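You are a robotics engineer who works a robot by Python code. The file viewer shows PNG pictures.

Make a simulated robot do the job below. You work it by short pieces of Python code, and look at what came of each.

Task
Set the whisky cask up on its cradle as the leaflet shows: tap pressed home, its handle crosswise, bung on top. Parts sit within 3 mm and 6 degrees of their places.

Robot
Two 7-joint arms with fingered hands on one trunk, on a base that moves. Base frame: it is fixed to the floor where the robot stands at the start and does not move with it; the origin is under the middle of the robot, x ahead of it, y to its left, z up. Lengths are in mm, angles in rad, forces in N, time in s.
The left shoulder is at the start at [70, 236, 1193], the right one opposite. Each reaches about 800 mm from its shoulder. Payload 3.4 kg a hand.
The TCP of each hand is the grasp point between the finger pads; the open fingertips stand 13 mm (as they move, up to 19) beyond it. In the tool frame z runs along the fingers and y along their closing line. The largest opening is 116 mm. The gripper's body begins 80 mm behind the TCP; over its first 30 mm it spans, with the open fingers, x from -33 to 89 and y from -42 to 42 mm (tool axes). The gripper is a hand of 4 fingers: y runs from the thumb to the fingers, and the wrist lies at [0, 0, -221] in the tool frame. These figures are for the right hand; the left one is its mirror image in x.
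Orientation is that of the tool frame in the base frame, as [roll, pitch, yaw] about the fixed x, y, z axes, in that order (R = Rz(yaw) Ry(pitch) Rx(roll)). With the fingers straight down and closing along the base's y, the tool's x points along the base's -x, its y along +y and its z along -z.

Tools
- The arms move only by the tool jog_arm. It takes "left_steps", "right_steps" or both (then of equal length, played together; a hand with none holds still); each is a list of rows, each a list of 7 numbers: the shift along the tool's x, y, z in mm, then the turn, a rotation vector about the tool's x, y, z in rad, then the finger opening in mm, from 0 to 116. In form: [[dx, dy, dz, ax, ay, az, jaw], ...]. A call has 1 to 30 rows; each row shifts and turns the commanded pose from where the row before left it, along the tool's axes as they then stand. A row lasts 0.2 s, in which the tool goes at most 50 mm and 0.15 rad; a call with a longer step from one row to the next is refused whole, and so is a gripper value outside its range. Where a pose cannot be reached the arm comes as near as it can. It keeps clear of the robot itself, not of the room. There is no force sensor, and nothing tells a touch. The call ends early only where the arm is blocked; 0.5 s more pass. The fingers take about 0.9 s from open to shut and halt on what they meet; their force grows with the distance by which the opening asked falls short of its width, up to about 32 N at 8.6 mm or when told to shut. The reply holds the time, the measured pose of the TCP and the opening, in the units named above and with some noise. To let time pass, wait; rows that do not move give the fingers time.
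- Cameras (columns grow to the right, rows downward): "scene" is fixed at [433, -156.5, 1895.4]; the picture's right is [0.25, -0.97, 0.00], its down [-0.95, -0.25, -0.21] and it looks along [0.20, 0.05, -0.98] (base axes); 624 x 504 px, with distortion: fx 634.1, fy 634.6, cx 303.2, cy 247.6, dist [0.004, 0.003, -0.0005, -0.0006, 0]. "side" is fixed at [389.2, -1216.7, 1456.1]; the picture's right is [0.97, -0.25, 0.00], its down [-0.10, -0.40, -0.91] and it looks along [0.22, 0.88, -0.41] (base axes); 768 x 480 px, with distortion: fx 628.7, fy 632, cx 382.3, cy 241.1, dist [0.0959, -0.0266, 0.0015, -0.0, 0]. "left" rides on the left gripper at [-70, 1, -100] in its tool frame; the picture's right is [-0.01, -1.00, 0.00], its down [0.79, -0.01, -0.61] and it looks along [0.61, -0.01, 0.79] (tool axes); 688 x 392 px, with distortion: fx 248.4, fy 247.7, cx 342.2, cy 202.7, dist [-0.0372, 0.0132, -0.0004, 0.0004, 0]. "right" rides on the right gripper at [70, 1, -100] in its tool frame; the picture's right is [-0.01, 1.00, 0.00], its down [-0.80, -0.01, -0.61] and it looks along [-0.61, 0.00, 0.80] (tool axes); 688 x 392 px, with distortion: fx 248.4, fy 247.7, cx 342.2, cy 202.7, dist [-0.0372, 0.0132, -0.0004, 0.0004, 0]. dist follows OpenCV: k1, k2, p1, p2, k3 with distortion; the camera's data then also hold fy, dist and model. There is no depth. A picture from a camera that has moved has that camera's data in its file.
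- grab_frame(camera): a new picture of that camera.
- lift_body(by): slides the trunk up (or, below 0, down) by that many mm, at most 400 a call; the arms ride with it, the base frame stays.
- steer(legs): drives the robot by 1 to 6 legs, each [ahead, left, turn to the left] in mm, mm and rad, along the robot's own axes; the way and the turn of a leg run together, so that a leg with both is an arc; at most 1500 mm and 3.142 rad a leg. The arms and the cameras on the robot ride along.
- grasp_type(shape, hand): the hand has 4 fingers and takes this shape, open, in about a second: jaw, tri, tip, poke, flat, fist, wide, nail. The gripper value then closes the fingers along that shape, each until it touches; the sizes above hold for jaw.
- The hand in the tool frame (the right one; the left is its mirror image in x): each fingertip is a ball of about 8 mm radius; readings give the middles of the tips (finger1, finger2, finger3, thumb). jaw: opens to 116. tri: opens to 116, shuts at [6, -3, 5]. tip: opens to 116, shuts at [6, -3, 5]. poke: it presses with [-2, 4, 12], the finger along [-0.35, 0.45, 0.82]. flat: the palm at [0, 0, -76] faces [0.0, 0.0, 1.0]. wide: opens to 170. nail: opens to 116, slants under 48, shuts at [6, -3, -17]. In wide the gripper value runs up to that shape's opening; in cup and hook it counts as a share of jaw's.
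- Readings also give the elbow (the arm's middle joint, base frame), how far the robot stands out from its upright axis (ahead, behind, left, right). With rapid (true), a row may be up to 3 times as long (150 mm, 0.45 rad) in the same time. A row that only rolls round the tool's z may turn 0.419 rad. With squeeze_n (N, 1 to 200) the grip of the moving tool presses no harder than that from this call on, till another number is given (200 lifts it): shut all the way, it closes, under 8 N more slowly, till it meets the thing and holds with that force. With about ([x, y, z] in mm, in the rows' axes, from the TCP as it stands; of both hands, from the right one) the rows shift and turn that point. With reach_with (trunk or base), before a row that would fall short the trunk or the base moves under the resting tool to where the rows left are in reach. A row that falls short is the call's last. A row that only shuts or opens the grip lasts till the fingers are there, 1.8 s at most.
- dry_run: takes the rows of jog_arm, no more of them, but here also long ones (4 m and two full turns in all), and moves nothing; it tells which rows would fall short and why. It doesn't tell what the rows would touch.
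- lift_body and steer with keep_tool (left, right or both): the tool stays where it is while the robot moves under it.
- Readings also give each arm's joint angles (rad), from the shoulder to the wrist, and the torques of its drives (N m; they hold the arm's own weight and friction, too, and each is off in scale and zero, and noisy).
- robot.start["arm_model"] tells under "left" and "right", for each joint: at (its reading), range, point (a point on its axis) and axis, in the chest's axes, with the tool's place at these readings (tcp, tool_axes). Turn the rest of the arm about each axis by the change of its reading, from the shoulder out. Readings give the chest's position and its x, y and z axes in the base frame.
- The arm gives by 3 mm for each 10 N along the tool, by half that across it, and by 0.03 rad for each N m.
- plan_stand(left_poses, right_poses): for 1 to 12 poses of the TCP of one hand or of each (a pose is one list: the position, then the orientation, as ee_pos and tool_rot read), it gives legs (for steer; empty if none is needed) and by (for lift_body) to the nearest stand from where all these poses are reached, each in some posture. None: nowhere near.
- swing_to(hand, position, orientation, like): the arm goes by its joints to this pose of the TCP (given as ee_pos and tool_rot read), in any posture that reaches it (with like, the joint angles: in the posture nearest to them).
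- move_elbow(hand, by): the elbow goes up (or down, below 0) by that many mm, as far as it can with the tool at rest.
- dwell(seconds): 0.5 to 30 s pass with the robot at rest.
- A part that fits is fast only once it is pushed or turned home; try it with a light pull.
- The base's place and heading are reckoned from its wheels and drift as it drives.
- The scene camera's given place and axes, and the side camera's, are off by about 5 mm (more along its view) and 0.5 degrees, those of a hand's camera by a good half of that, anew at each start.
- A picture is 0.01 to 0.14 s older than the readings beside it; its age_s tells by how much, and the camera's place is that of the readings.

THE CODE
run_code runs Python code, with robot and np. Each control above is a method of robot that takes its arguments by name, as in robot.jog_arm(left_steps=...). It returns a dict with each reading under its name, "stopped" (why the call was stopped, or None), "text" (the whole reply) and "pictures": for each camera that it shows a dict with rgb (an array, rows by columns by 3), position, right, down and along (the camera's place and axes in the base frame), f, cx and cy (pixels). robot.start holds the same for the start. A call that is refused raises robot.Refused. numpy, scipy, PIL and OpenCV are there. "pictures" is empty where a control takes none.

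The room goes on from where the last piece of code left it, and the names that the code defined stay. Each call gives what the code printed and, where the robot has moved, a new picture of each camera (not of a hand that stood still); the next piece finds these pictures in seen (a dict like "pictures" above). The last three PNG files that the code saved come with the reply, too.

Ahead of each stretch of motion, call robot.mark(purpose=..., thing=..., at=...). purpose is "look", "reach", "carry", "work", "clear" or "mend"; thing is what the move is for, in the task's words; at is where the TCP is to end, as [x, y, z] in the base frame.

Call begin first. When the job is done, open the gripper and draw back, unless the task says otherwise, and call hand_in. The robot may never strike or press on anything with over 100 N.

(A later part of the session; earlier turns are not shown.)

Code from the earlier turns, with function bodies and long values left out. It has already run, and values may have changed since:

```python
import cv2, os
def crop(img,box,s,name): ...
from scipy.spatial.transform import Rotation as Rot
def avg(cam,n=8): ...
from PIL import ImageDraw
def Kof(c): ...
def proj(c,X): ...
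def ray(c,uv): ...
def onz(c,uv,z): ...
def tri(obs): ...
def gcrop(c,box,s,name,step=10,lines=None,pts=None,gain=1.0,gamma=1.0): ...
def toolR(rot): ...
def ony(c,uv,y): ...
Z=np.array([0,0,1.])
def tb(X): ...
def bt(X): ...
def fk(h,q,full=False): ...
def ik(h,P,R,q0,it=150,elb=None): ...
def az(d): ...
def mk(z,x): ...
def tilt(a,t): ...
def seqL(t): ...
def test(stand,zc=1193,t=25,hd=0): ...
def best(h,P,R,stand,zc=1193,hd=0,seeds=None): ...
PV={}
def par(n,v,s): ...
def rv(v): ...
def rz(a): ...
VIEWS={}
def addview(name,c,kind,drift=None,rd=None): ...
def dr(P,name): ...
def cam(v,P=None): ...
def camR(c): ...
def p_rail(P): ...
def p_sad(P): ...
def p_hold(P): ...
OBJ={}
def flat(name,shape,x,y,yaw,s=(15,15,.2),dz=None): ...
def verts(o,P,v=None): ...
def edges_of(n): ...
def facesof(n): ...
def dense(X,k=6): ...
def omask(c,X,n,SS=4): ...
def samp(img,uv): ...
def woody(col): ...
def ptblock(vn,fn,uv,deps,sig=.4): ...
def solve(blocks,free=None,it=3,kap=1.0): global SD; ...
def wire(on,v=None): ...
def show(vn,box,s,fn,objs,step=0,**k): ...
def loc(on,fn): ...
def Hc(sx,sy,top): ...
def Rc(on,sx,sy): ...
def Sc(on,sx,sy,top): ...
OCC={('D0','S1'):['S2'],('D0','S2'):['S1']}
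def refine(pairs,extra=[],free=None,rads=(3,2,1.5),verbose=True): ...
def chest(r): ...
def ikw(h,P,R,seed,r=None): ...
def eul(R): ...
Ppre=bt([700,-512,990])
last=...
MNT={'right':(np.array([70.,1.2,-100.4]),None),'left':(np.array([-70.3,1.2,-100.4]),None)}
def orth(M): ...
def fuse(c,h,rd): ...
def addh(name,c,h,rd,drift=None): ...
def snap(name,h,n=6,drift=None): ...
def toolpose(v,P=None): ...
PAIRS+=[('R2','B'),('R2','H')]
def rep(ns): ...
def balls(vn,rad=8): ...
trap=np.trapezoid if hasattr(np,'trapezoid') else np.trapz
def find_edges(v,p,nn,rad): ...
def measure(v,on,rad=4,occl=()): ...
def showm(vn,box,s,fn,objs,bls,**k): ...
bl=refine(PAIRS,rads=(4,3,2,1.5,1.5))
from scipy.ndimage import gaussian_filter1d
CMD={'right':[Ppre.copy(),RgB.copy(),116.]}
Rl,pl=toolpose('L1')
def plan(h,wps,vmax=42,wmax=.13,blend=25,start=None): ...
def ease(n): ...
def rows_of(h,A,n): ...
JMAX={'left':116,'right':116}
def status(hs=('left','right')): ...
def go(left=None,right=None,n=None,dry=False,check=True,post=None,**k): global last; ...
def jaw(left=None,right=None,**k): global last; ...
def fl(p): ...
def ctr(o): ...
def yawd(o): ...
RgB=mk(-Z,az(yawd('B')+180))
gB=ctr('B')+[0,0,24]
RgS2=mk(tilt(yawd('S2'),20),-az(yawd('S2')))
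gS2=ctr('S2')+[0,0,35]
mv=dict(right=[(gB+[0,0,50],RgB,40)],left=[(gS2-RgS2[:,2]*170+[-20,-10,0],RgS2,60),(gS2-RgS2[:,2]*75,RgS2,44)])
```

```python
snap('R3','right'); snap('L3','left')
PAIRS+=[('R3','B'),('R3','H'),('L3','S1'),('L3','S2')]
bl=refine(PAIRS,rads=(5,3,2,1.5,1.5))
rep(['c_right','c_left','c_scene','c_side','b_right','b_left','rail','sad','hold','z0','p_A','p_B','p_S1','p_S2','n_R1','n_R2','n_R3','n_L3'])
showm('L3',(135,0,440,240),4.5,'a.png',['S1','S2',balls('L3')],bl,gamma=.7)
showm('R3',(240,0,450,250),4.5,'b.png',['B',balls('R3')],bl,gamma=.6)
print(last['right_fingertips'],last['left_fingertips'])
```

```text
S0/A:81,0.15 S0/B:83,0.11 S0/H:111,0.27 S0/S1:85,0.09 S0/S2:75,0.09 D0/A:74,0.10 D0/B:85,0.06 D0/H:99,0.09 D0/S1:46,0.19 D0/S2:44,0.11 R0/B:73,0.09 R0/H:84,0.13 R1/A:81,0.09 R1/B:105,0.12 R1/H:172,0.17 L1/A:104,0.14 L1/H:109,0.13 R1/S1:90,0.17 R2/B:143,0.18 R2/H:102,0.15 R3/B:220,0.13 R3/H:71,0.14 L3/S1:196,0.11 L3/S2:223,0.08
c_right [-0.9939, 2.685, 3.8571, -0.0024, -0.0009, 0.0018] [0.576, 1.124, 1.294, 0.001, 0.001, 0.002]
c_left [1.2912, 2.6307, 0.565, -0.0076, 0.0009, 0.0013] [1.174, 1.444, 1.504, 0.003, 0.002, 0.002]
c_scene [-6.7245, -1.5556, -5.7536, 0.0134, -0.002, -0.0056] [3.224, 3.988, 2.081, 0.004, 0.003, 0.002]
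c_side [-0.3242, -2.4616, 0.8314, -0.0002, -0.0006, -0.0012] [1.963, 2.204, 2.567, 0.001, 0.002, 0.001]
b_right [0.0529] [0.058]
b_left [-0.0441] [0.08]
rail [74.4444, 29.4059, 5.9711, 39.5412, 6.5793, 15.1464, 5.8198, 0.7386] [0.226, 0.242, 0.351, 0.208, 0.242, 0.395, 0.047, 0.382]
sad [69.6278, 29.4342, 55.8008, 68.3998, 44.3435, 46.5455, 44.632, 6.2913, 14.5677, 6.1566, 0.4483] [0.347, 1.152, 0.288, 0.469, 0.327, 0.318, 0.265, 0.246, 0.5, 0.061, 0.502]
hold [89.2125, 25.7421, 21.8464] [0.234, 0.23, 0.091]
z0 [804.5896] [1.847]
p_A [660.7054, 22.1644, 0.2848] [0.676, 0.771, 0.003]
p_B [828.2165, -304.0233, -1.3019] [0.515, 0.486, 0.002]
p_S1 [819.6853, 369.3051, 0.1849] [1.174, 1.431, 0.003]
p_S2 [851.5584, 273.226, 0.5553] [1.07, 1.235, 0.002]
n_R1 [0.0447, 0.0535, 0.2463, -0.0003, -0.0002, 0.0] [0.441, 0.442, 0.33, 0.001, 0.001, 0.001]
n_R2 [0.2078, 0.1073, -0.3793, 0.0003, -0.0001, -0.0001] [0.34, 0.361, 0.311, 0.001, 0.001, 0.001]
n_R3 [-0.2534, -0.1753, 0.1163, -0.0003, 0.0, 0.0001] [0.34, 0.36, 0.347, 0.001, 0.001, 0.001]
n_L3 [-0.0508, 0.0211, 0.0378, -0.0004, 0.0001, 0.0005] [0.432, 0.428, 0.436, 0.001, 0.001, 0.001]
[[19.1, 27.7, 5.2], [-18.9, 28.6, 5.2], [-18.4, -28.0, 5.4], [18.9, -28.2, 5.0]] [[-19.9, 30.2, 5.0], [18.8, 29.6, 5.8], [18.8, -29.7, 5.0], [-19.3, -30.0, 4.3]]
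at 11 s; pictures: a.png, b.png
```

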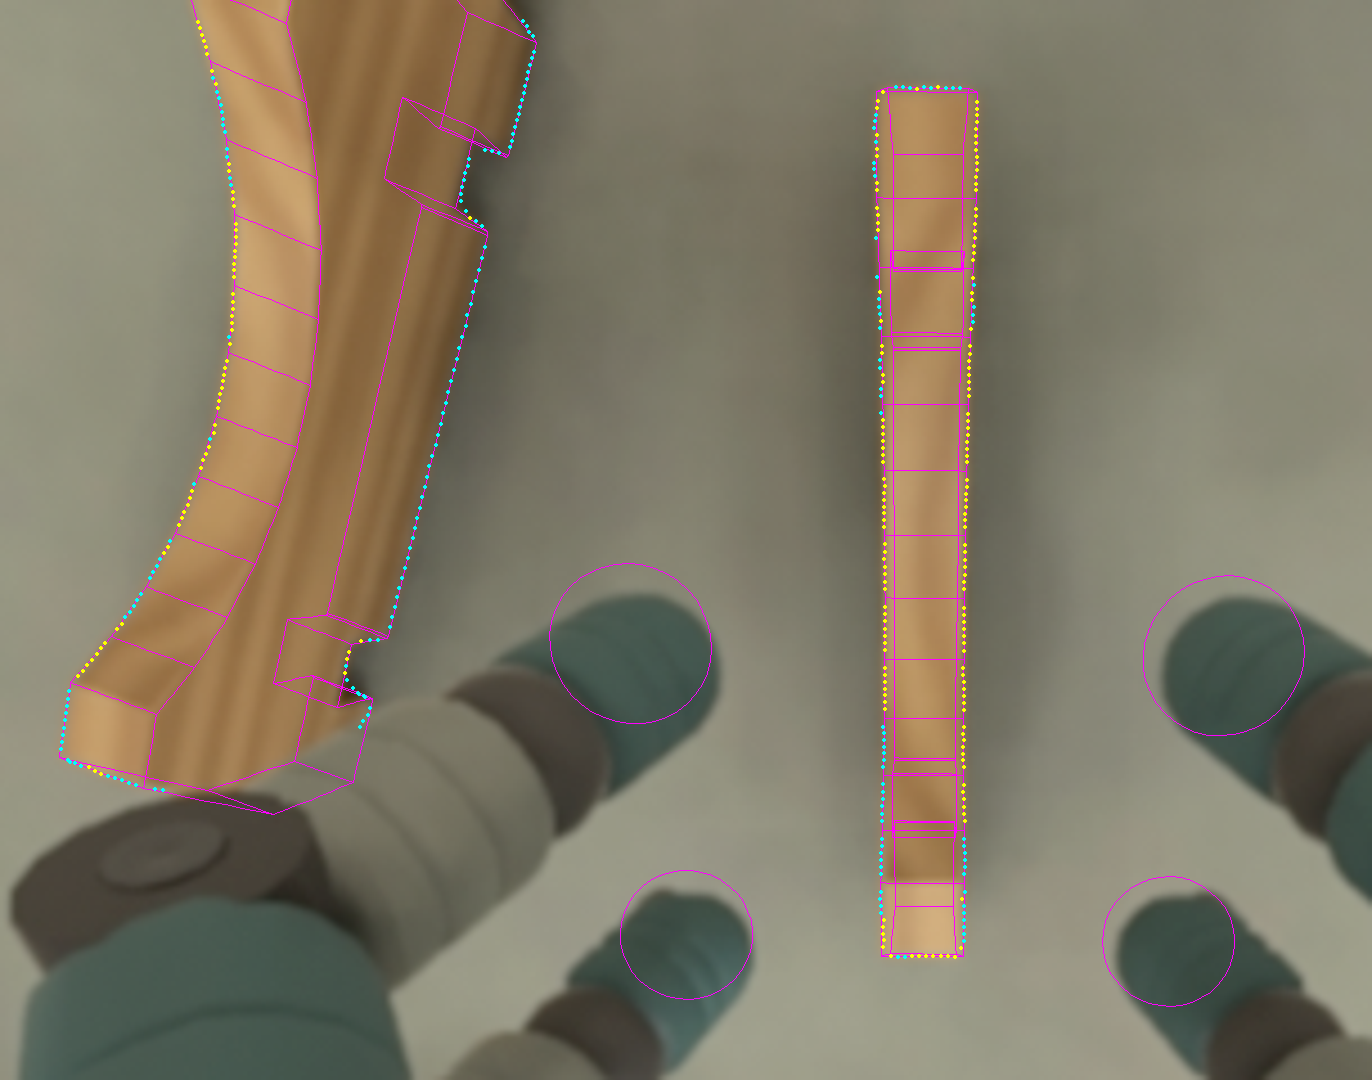

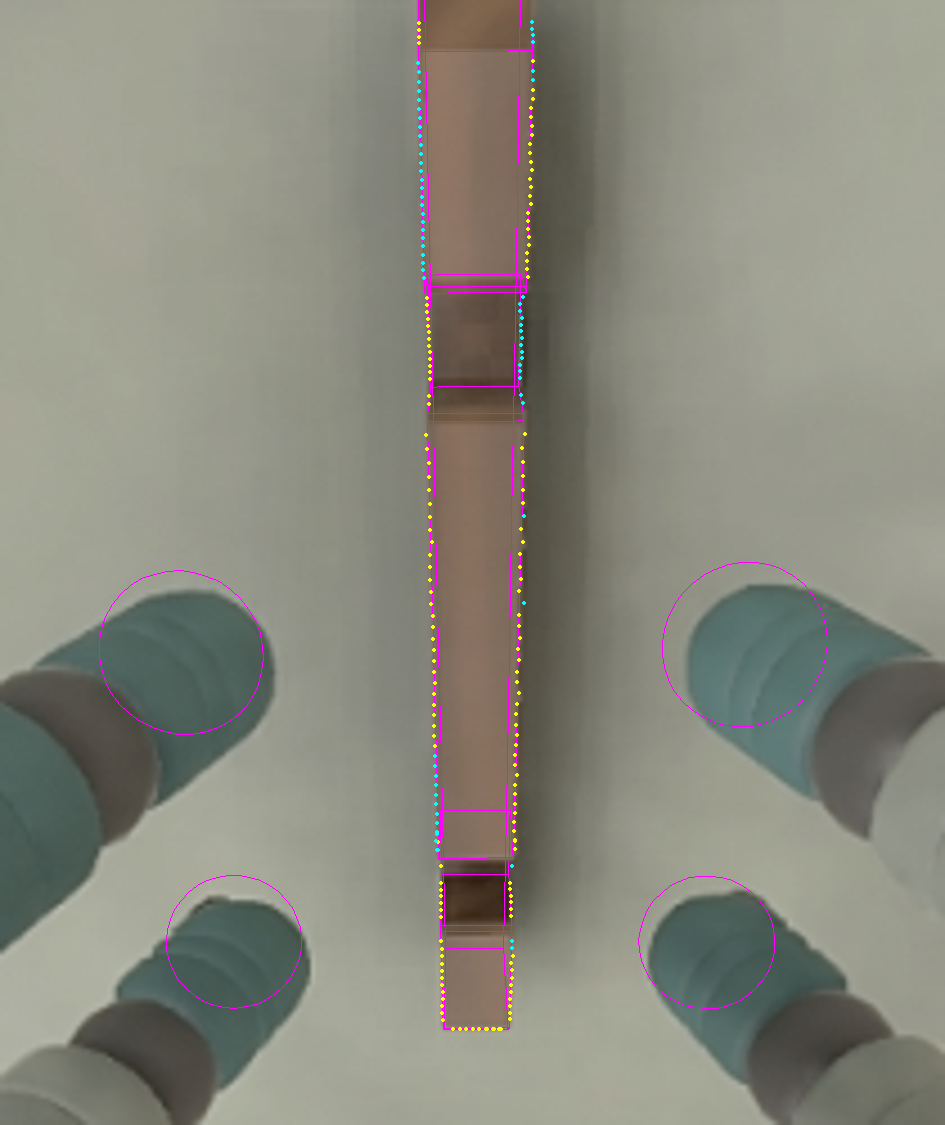

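```python
def toolcam(h,P=None):
    P=P or PV; mp,mR=MNT[h]; k=P['c_'+h]; v=VIEWS['R3' if h=='right' else 'L3']
    c={a:v[a] for a in('f','fy','cx','cy','dist')}; R=rv(k[3:]).T@mR; c.update(position=mp+mR.T@k[:3],R=R); return c
def symblock(h,items):
    sx=1 if h=='right' else -1
    def res(P):
        c=toolcam(h,P); out=[]
        for x,y,mid,dv in items:
            q=proj(c,[[sx*x,y,3],[sx*x,-y,3]]); q=q[np.argsort(q[:,0])]
            out.append(q[:,0].mean()-mid)
            if dv is not None: out.append((q[1,1]-q[0,1]-dv)*.6)
        return np.array(out)
    return dict(res=res,deps=['c_'+h],sig=.45,tg=np.zeros((0,2)),name=(h,'sym'),robust=False)
EX=[symblock('right',[(19,20,346.4,None),(-19,20,346.05,None),(19,58,346.5,-3.4),(-19,58,346.35,-2.5)]),
    symblock('left',[(19,22,343.6,None),(-19,22,342.5,None),(19,58,342.8,2.6),(-19,58,342.2,1.4)])]
print([b['res'](PV) for b in EX])
bl=refine(PAIRS,EX,rads=(2,1.5,1.5))
print([b['res'](PV) for b in EX])
rep(['c_right','c_left','rail','sad','z0','p_A','p_B','p_S1','p_S2','n_R1','n_R2','n_R3','n_L1','n_L3'])
for h,vn,o in(('right','R3','B'),('left','L3','S2')):
    R,p=toolpose(vn); print(h,'dev',p-CMD[h][0],Rot.from_matrix(R@CMD[h][1].T).as_rotvec().round(4).tolist(),'obj in tool',R.T@(ctr(o)+[0,0,30]-p),(R.T@az(yawd(o))).round(4).tolist())
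```

```text
[array([-3.49, -2.57, -3.17,  0.58, -2.59,  0.51]), array([-2.89, -2.08, -2.32, -0.59, -1.94, -0.19])]
S0/A:81,0.15 S0/B:83,0.12 S0/H:111,0.21 S0/S1:84,0.10 S0/S2:75,0.08 D0/A:75,0.11 D0/B:84,0.06 D0/H:99,0.10 D0/S1:46,0.17 D0/S2:44,0.13 R0/B:73,0.08 R0/H:84,0.13 R1/A:81,0.09 R1/B:105,0.09 R1/H:173,0.18 L1/A:102,0.17 L1/H:109,0.14 R1/S1:91,0.16 R2/B:143,0.20 R2/H:102,0.15 R3/B:223,0.13 R3/H:73,0.13 L3/S1:195,0.11 L3/S2:223,0.07
[array([-0.33,  0.05, -0.18,  0.45, -0.08,  0.33]), array([-0.34, -0.03,  0.14, -0.45,  0.05, -0.12])]
c_right [-2.588, 2.0914, 4.581, -0.0015, 0.0007, 0.0031] [0.198, 1.035, 1.271, 0.001, 0.001, 0.001]
c_left [0.0723, 2.329, 1.3256, -0.0087, 0.0016, 0.0007] [0.223, 1.262, 1.47, 0.003, 0.001, 0.001]
rail [74.4754, 29.3307, 5.8459, 39.4708, 6.6207, 15.1431, 5.8256, 0.644] [0.19, 0.239, 0.368, 0.2, 0.245, 0.394, 0.045, 0.388]
sad [69.7203, 29.5151, 55.8433, 68.661, 44.3695, 46.7631, 44.7113, 6.3238, 14.7769, 6.1415, 0.5375] [0.334, 1.14, 0.268, 0.442, 0.322, 0.298, 0.258, 0.245, 0.483, 0.06, 0.535]
z0 [803.3217] [1.636]
p_A [659.7932, 22.3665, 0.2852] [0.477, 0.375, 0.003]
p_B [827.2962, -304.3526, -1.302] [0.375, 0.404, 0.001]
p_S1 [818.9832, 370.3103, 0.1853] [0.894, 0.765, 0.003]
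p_S2 [850.9288, 274.1169, 0.5561] [0.855, 0.604, 0.002]
n_R1 [-0.5285, 0.6425, 0.1946, -0.0003, 0.0007, 0.0003] [0.389, 0.396, 0.315, 0.001, 0.001, 0.001]
n_R2 [0.3398, -0.1084, -0.3898, -0.0, -0.0003, 0.0001] [0.328, 0.354, 0.312, 0.001, 0.001, 0.001]
n_R3 [0.1015, -0.2171, 0.1209, -0.0006, 0.0001, 0.0001] [0.315, 0.357, 0.319, 0.001, 0.001, 0.001]
n_L1 [-0.0265, -0.4441, -0.0372, -0.0002, 0.0001, -0.0011] [0.428, 0.384, 0.436, 0.001, 0.001, 0.001]
n_L3 [0.0385, 0.039, 0.0764, -0.0004, 0.0, 0.0004] [0.414, 0.417, 0.435, 0.001, 0.001, 0.001]
right dev [-0.8   0.45 -1.03] [0.001, -0.0017, 0.0006] obj in tool [-1.04  0.14 45.01] [-1.0, -0.0015, -0.0005]
left dev [-0.45 -0.67  1.14] [-0.002, 0.0026, -0.0005] obj in tool [ 0.95  1.76 83.26] [-0.9408, 0.0001, 0.339]
at 11 s; pictures: none, as the robot has not moved
```

```python
DEV={'right':np.array([-.8,.5,-.9]),'left':np.array([-.5,-.6,1.2])}
RgB=mk(-Z,az(yawd('B')+180)); gB=ctr('B')+[0,0,24.5]
RgS2=mk(tilt(yawd('S2'),20),-az(yawd('S2'))); gS2=ctr('S2')+[0,0,35]
robot.mark(purpose='reach',thing='second rail and first saddle',at=fl(gB))
go(right=[(gB-DEV['right'],RgB,26)],left=[(gS2-DEV['left'],RgS2,28)],vmax=25)
snap('R4','right'); snap('L4','left')
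jaw(left=0,right=0,squeeze_n=25)
print(last['right_fingertips'],last['left_fingertips'])
snap('R5','right'); snap('L5','left');
```

```text
t 12.9 stopped None
left pos [850.5 274.7 836.3] tb [893.1   34.31 836.3 ] dev [-0.93 -0.02 -0.82] rot [-0.0011, 0.0029, -0.0013] grip 26.7 q [1.297, 0.426, -1.564, 0.946, -1.991, 1.107, -0.668] tq [15.79, 1.17, 4.62, 0.68, -0.19, -0.35, 0.16]
right pos [ 827.1 -304.1  828.9] tb [ 713.95 -516.57  828.9 ] dev [-1.    0.75  0.18] rot [0.0036, -0.0017, 0.0004] grip 24.1 q [1.326, 1.073, -1.681, 1.62, -1.712, 1.248, -2.552] tq [10.12, 1.37, 6.57, 0.66, 0.09, -0.04, 0.03]
t 14.6 stopped None
left pos [850.4 274.9 836. ] tb [893.06  34.53 836.  ] dev [-1.03  0.18 -1.12] rot [-0.0011, 0.0029, -0.0013] grip 6.4 q [1.297, 0.428, -1.566, 0.946, -1.991, 1.107, -0.668] tq [16.37, 0.42, 4.91, 0.29, -0.13, -0.3, 0.11]
right pos [ 827.2 -304.1  828.8] tb [ 714.05 -516.6   828.8 ] dev [-0.9   0.75  0.08] rot [0.0036, -0.0017, 0.0004] grip 6.4 q [1.326, 1.073, -1.681, 1.621, -1.712, 1.248, -2.552] tq [10.52, 1.15, 6.67, 0.14, 0.11, 0.01, -0.01]
[[19.4, 12.2, 5.0], [-19.1, 12.6, 4.4], [-18.8, -10.5, 4.0], [19.0, -8.6, 4.3]] [[-18.4, 11.4, 5.8], [19.1, 12.0, 5.1], [18.9, -9.5, 3.1], [-19.0, -9.4, 3.5]]
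at 15 s; pictures: scene, right, left, side
```

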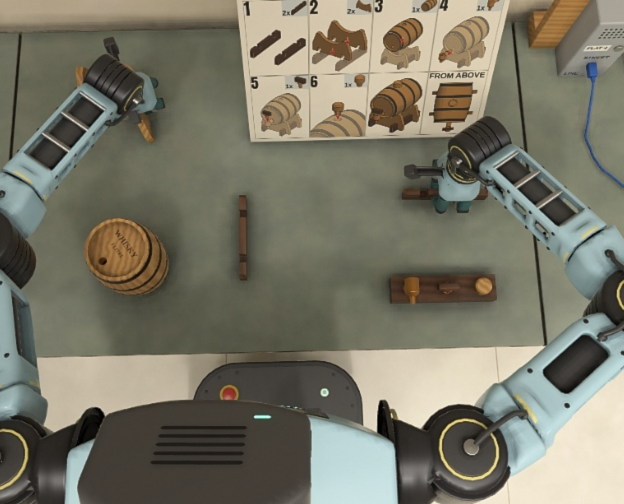

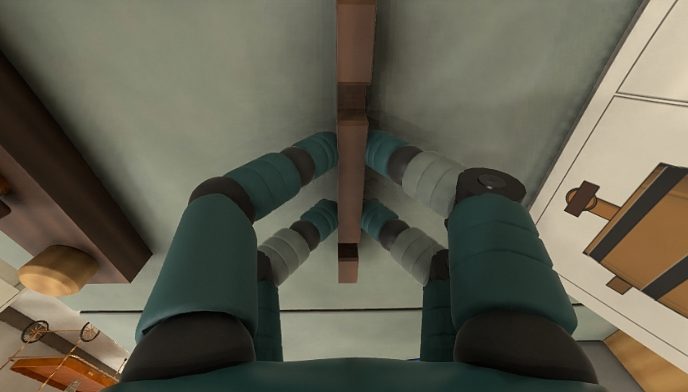

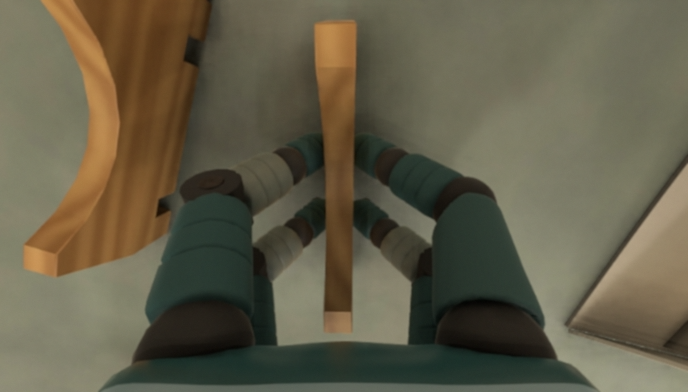

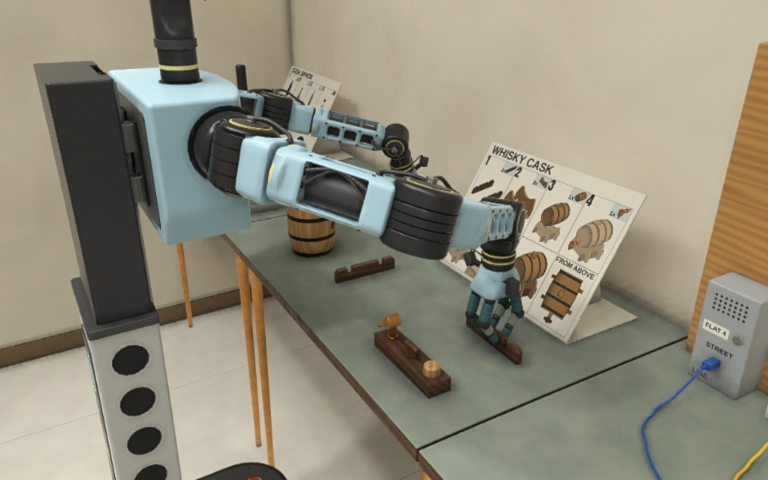

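```python
PAIRS+=[('R4','B'),('L4','S1'),('L4','S2')]
bl=refine(PAIRS,EX,rads=(3,2,1.5))
rep(['c_right','c_left','rail','sad','z0','p_A','p_B','p_S1','p_S2'])
def held(name,shape,Rt,tt,s=(1,2,1,.05,.01,.03),ref=None):
    """part pose in the tool frame: Rt,tt plus a correction in the part's own axes; ref: a view of that hand for other cameras"""
    par('h_'+name,np.zeros(6),s); piv=np.array([0,0,25.])
    def inhand(P):
        k=P['h_'+name]; Q=rv(k[3:]); return Rt@Q, tt+Rt@(k[:3]+piv-Q@piv)
    def pose(P,v=None):
        vv=v if (v is not None and v.get('kind')==hand) else VIEWS[(v or {}).get('with_'+hand,ref)]
        R,p=toolpose(vv,P); a,b=inhand(P); return R@a,p+R@b
    hand=VIEWS[ref]['kind']
    OBJ[name]=dict(shape=shape,deps=['h_'+name,shape],pose=pose,inhand=inhand)
def held_from(name,src,vn,**k):
    R,p=toolpose(vn); Ro,po=OBJ[src]['pose'](PV); held(name,OBJ[src]['shape'],R.T@Ro,R.T@(po-p),ref=vn,**k)
held_from('Bh','B','R4'); held_from('S2h','S2','L4')
b2=refine([('R5','Bh'),('L5','S2h')],free=['h_Bh','h_S2h'],rads=(6,4,2,1.5)); rep(['h_Bh','h_S2h'])
showm('R5',(280,0,420,300),4,'a.png',['Bh'],b2,gamma=.6)
showm('L5',(270,0,410,345),3.5,'b.png',['S2h'],b2,gamma=.6)
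showm('L4',(10,0,230,290),4.5,'c.png',['S1'],bl,gamma=.6)
```

```text
S0/A:82,0.17 S0/B:85,0.12 S0/H:110,0.16 S0/S1:80,0.10 S0/S2:75,0.08 D0/A:76,0.13 D0/B:84,0.06 D0/H:99,0.10 D0/S1:46,0.18 D0/S2:44,0.15 R0/B:74,0.08 R0/H:84,0.12 R1/A:84,0.10 R1/B:105,0.10 R1/H:177,0.19 L1/A:108,0.30 L1/H:108,0.21 R1/S1:92,0.20 R2/B:145,0.22 R2/H:100,0.12 R3/B:232,0.14 R3/H:76,0.10 L3/S1:194,0.11 L3/S2:222,0.15 R4/B:261,0.14 L4/S1:321,0.21 L4/S2:372,0.14
c_right [-2.7019, 2.0903, 4.1392, -0.0022, 0.0013, 0.0035] [0.19, 0.989, 1.225, 0.001, 0.001, 0.001]
c_left [0.3297, 0.8997, -0.761, -0.0153, -0.0002, -0.0005] [0.187, 1.107, 1.347, 0.001, 0.001, 0.001]
rail [74.526, 29.2792, 5.711, 39.4354, 6.629, 14.9727, 5.8447, 0.4187] [0.18, 0.223, 0.348, 0.184, 0.218, 0.383, 0.035, 0.332]
sad [69.8117, 29.477, 55.7378, 69.3709, 44.8321, 47.1484, 44.6431, 6.1361, 14.6052, 5.9495, 0.573] [0.217, 0.544, 0.161, 0.261, 0.147, 0.189, 0.185, 0.147, 0.216, 0.032, 0.572]
z0 [803.714] [1.572]
p_A [660.0067, 22.9042, 0.2872] [0.427, 0.351, 0.003]
p_B [827.5069, -304.187, -1.3024] [0.31, 0.378, 0.001]
p_S1 [819.5855, 371.8803, 0.1819] [0.819, 0.648, 0.002]
p_S2 [851.6606, 275.223, 0.5558] [0.772, 0.517, 0.002]
R5/Bh:339,0.18 L5/S2h:384,0.18
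h_Bh [-0.3135, 0.5403, 1.1365, -0.0173, 0.0056, -0.0141] [0.167, 0.023, 0.241, 0.002, 0.003, 0.0]
h_S2h [-0.371, 0.6376, 0.8966, -0.0315, -0.0095, 0.0089] [0.07, 0.053, 0.086, 0.002, 0.003, 0.0]
at 15 s; pictures: a.png, b.png, c.png
```

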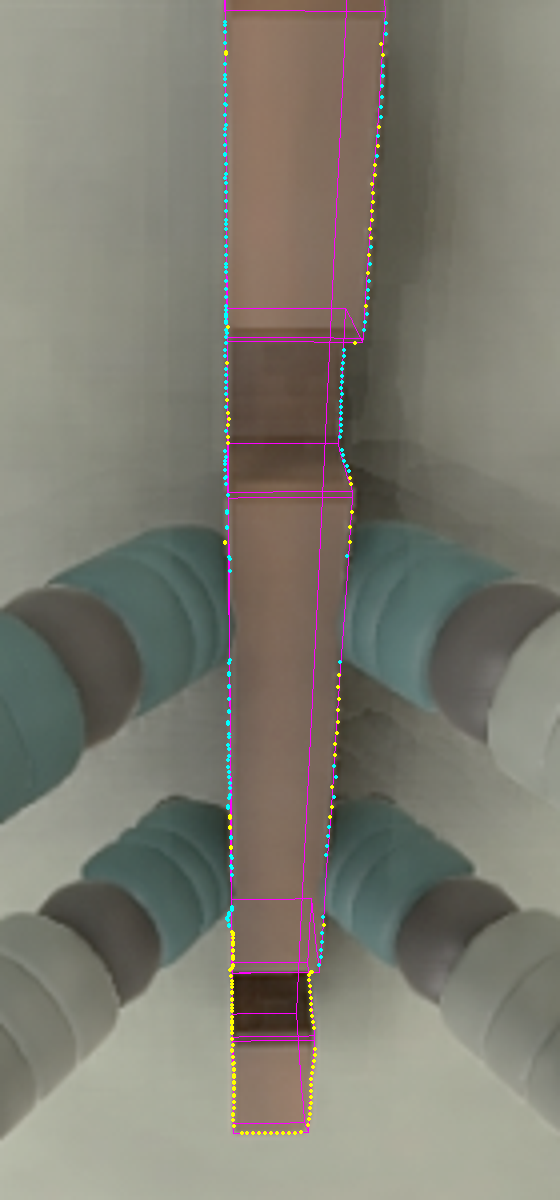

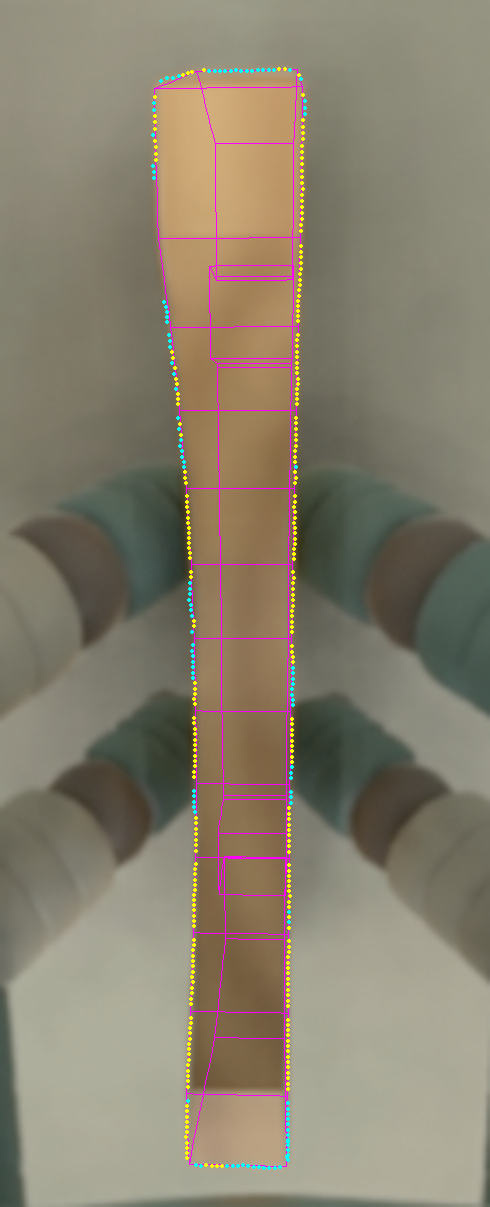

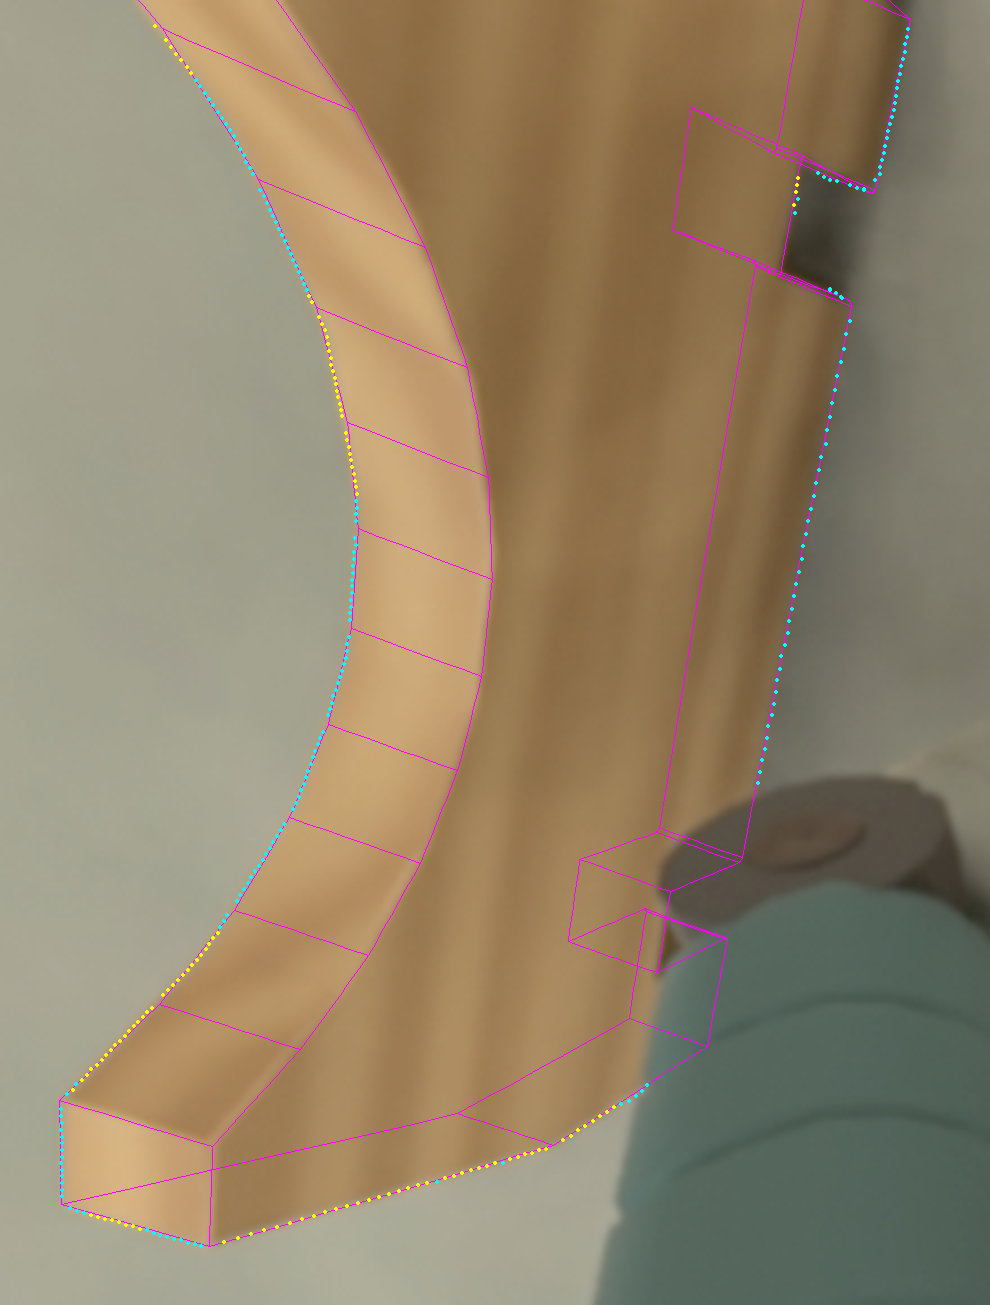

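```python
def tool_for(on,Ro,po):
    a,b=OBJ[on]['inhand'](PV); R=Ro@a.T; return po-R@b,R
def rail_target(sp=89.6):
    ya=PV['p_A'][2]; return rz(ya+np.pi),ctr('A')-rz(ya)[:,1]*sp
Ro,po=rail_target(); pT,RT=tool_for('Bh',Ro,po); print(pT,tb(pT),RT)
p0,R0_,_=CMD['right']
Rm=(Rot.from_rotvec(Rot.from_matrix(RT@R0_.T).as_rotvec()*.05)*Rot.from_matrix(R0_)).as_matrix()
robot.mark(purpose='carry',thing='second rail',at=fl(pT))
go(right=[(p0+[0,0,45],R0_,0),(pT+[0,0,55],RT,0),(pT+[0,0,30],RT,0)],blend=30)
snap('R6','right'); snap('S6','scene'); snap('D6','side');
```

```text
[684.69 -61.65 826.9 ] [ 642.46 -244.63  826.9 ] [[ 0.95  0.3   0.  ]
 [ 0.3  -0.95 -0.02]
 [-0.    0.02 -1.  ]]
t 19.5 stopped None
right pos [683.2 -62.1 857.3] tb [ 640.91 -244.66  857.3 ] dev [-1.49 -0.45  0.4 ] rot [0.004, 0.0057, 0.0062] grip 6.5 q [1.306, 0.492, -1.637, 1.815, -1.847, 1.461, -0.246] tq [10.96, -0.28, 6.55, 1.35, -0.03, -0.09, -0.03]
at 20 s; pictures: scene, right, side
```

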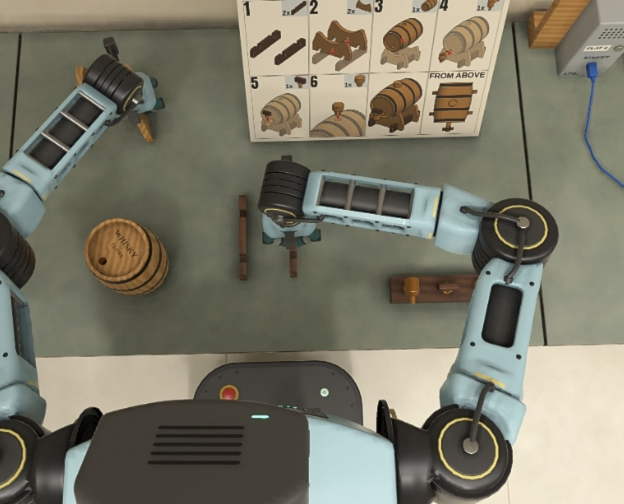

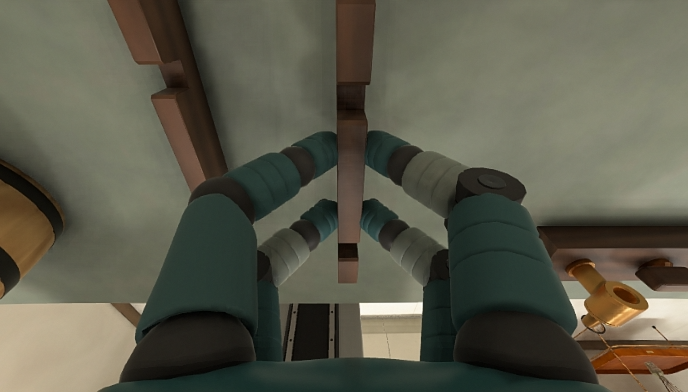

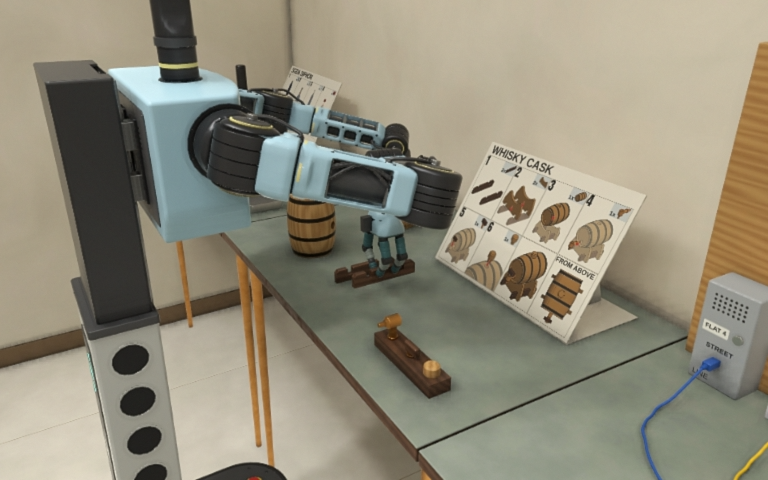

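```python
_measure=measure
def measure(v,on,rad=4,occl=()):
    b=_measure(v,on,rad,occl)
    if b:
        for h in('left','right'):
            if 'with_'+h in v and 'inhand' in OBJ[on]: b['deps']=b['deps']+['n_'+v['with_'+h]]
    return b
def polymask(vn,polys):
    v=VIEWS[vn]; m=v.get('mask',np.zeros(v['rgb'].shape[:2],bool)).astype(np.uint8)
    for p in polys: cv2.fillPoly(m,[np.array(p,np.int32)],1)
    v['mask']=m>0
def tealmask(vn,grow=3):
    v=VIEWS[vn]; f=cv2.GaussianBlur(v['f32'],(0,0),1); m=((f[...,1]-f[...,0])/(f[...,1]+f[...,0]+8)>.1).astype(np.uint8)
    m=cv2.dilate(m,np.ones((2*grow+1,2*grow+1),np.uint8)); v['mask']=(m>0)|v.get('mask',False)
for n in VIEWS:
    if n[0] in 'RL': tealmask(n)
polymask('R6',[[(185,188),(230,170),(260,220),(180,230)],[(455,165),(530,165),(545,230),(455,230)]])
polymask('L4',[[(150,195),(230,160),(260,230),(150,230)]]); polymask('L3',[[(135,172),(200,160),(240,140),(240,240),(135,240)]])
VIEWS['S6']['with_right']='R6'; VIEWS['D6']['with_right']='R6'
polymask('S6',[[(255,150),(330,150),(330,252),(255,252)]]); polymask('D6',[[(362,230),(408,230),(408,272),(362,276)]]); OCC[('D6','Bh')]=['A']
held_from('Bh2','Bh','R6') if False else None
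PAIRS+=[('R6','A'),('R6','H'),('R6','Bh'),('S6','Bh'),('D6','Bh'),('S6','A')]
bl=refine(PAIRS,EX,rads=(4,3,2,1.5))
rep(['c_right','c_left','rail','sad','z0','p_A','h_Bh','n_R6'])
def rel(on,vn,Ro,po):
    R,p=OBJ[on]['pose'](PV,VIEWS[vn]); ya=PV['p_A'][2]; F=rz(ya)
    print(on,'offset (u,v,z)',F.T@(p-po),'rot',(F.T@Rot.from_matrix(R@Ro.T).as_rotvec()).round(4).tolist()); return R,p
rel('Bh','R6',*rail_target())
showm('R6',(100,0,400,290),4.2,'a.png',['A','Bh'],bl,gamma=.6)
gcrop(VIEWS['R6'],(125,45,215,115),12,'b.png',0,gamma=.55)
```

```text
S0/A:81,0.16 S0/B:83,0.09 S0/H:111,0.19 S0/S1:80,0.08 S0/S2:75,0.09 D0/A:75,0.11 D0/B:85,0.05 D0/H:99,0.10 D0/S1:46,0.18 D0/S2:44,0.14 R0/B:73,0.08 R0/H:84,0.12 R1/A:81,0.11 R1/B:100,0.10 R1/H:172,0.20 L1/A:101,0.32 L1/H:108,0.20 R1/S1:88,0.20 R2/B:143,0.22 R2/H:99,0.13 R3/B:224,0.14 R3/H:71,0.13 L3/S1:175,0.11 L3/S2:221,0.15 R4/B:261,0.12 L4/S1:319,0.22 L4/S2:375,0.14 R6/A:145,0.07 R6/H:56,0.12 R6/Bh:285,0.12 S6/Bh:46,0.18 D6/Bh:42,0.10 S6/A:81,0.18
c_right [-2.6997, 2.2889, 4.5727, -0.0014, 0.0012, 0.0033] [0.175, 0.595, 0.696, 0.001, 0.001, 0.001]
c_left [0.3355, 0.6204, -0.2716, -0.0151, -0.0001, -0.0002] [0.186, 0.825, 0.89, 0.001, 0.001, 0.001]
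rail [74.6872, 29.4885, 5.9558, 39.6871, 6.4584, 15.193, 5.906, 1.0477] [0.16, 0.129, 0.288, 0.16, 0.053, 0.113, 0.028, 0.275]
sad [69.8849, 29.5222, 55.779, 69.4789, 44.8661, 47.222, 44.6446, 6.1407, 14.5781, 5.96, 0.5931] [0.209, 0.555, 0.153, 0.253, 0.142, 0.182, 0.185, 0.151, 0.225, 0.031, 0.619]
z0 [802.9257] [0.876]
p_A [660.1439, 22.6858, 0.2818] [0.32, 0.293, 0.002]
h_Bh [0.3413, 0.4273, 0.2125, -0.018, -0.0001, -0.0146] [0.319, 0.107, 0.836, 0.002, 0.003, 0.001]
n_R6 [-0.5063, 0.3241, -0.0816, 0.0005, -0.0, 0.0005] [0.355, 0.289, 0.283, 0.001, 0.001, 0.001]
Bh offset (u,v,z) [-2.    1.81 29.56] rot [0.0053, 0.0098, 0.0101]
at 20 s; pictures: a.png, b.png
```

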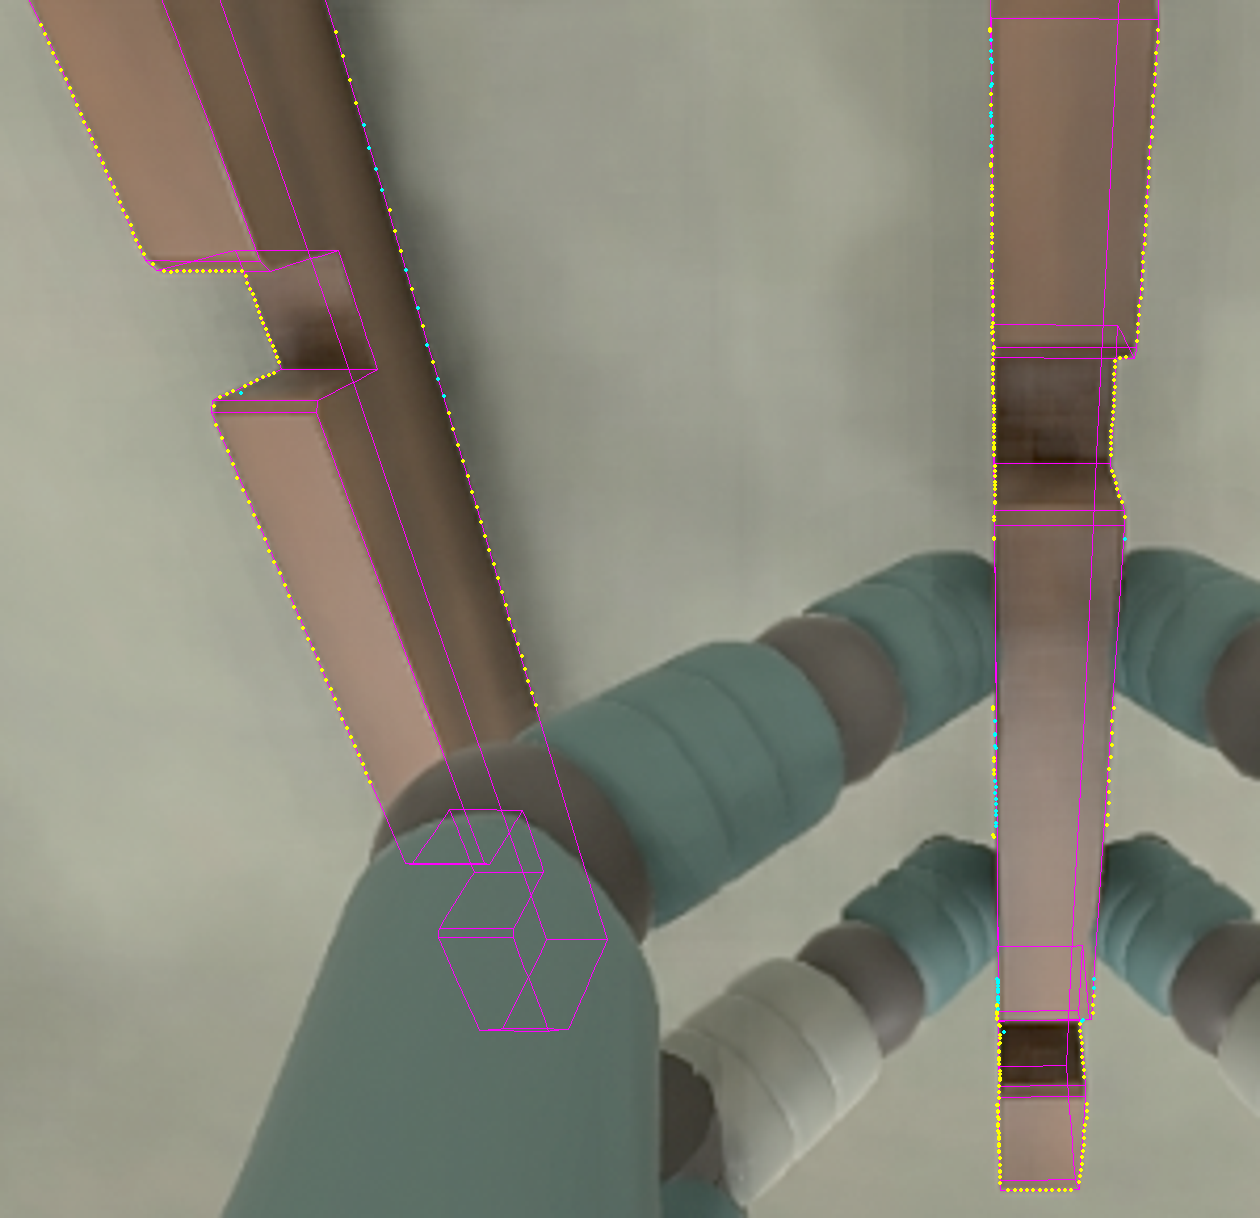

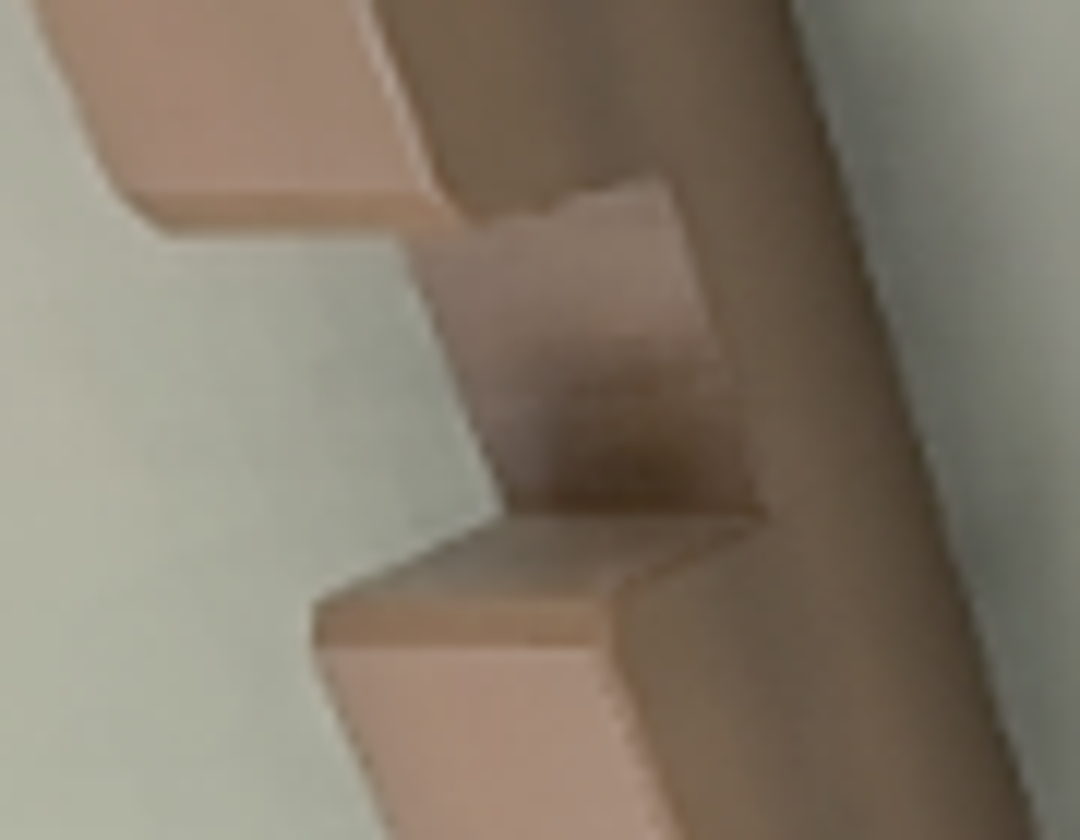

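```python
def correct(h,on,vn,Ro,po):
    """new commanded pose that brings the held part from where it is seen to Ro,po"""
    R,p=OBJ[on]['pose'](PV,VIEWS[vn]); Q=Ro@R.T; Rt,pt=toolpose(vn)
    return CMD[h][0]+(po+Q@(pt-p))-pt, Q@CMD[h][1]
print(toolpose('R5')[1],toolpose('R4')[1],toolpose('R6')[1])
Ro,po=rail_target(89.6); p,R=correct('right','Bh','R6',Ro,po+[0,0,0.5]); print(p-CMD['right'][0])
go(right=[(p,R,0)],vmax=12)
snap('R7','right'); snap('S7','scene'); snap('D7','side'); tealmask('R7')
polymask('R7',[[(185,188),(230,170),(260,220),(180,230)],[(455,165),(530,165),(545,230),(455,230)]])
PAIRS+=[('R7','A'),('R7','Bh')]
bl=refine(PAIRS,EX,rads=(3,1.5),verbose=False)
rep(['z0','p_A','h_Bh','n_R7']); rel('Bh','R7',*rail_target()); print(toolpose('R7')[1])
showm('R7',(20,0,400,290),3.5,'a.png',['A','Bh'],bl,gamma=.6)
```

```text
[ 827.22 -304.31  828.42] [ 826.61 -304.13  828.08] [682.85 -60.78 856.59]
[  2.18  -1.12 -29.06]
t 21.1 stopped None
right pos [685.2 -61.8 827.3] tb [ 642.91 -244.91  827.3 ] dev [-1.67  0.97 -0.53] rot [-0.001, -0.0003, -0.0027] grip 6.5 q [1.264, 0.478, -1.676, 1.777, -1.909, 1.415, -0.232] tq [10.9, -1.41, 6.36, 1.31, 0.01, -0.06, -0.03]
z0 [802.7911] [0.87]
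p_A [660.1891, 22.9003, 0.2819] [0.299, 0.27, 0.002]
h_Bh [0.4055, 0.4449, 0.1276, -0.0169, -0.0007, -0.015] [0.29, 0.105, 0.835, 0.002, 0.002, 0.001]
n_R7 [-0.0701, -0.5766, 0.1147, -0.0002, 0.0002, -0.0002] [0.295, 0.269, 0.285, 0.001, 0.001, 0.001]
Bh offset (u,v,z) [-0.15 -0.56  0.62] rot [-0.0065, -0.0036, -0.0081]
[685.04 -62.1  827.59]
at 21 s; pictures: scene, right, side, a.png
```

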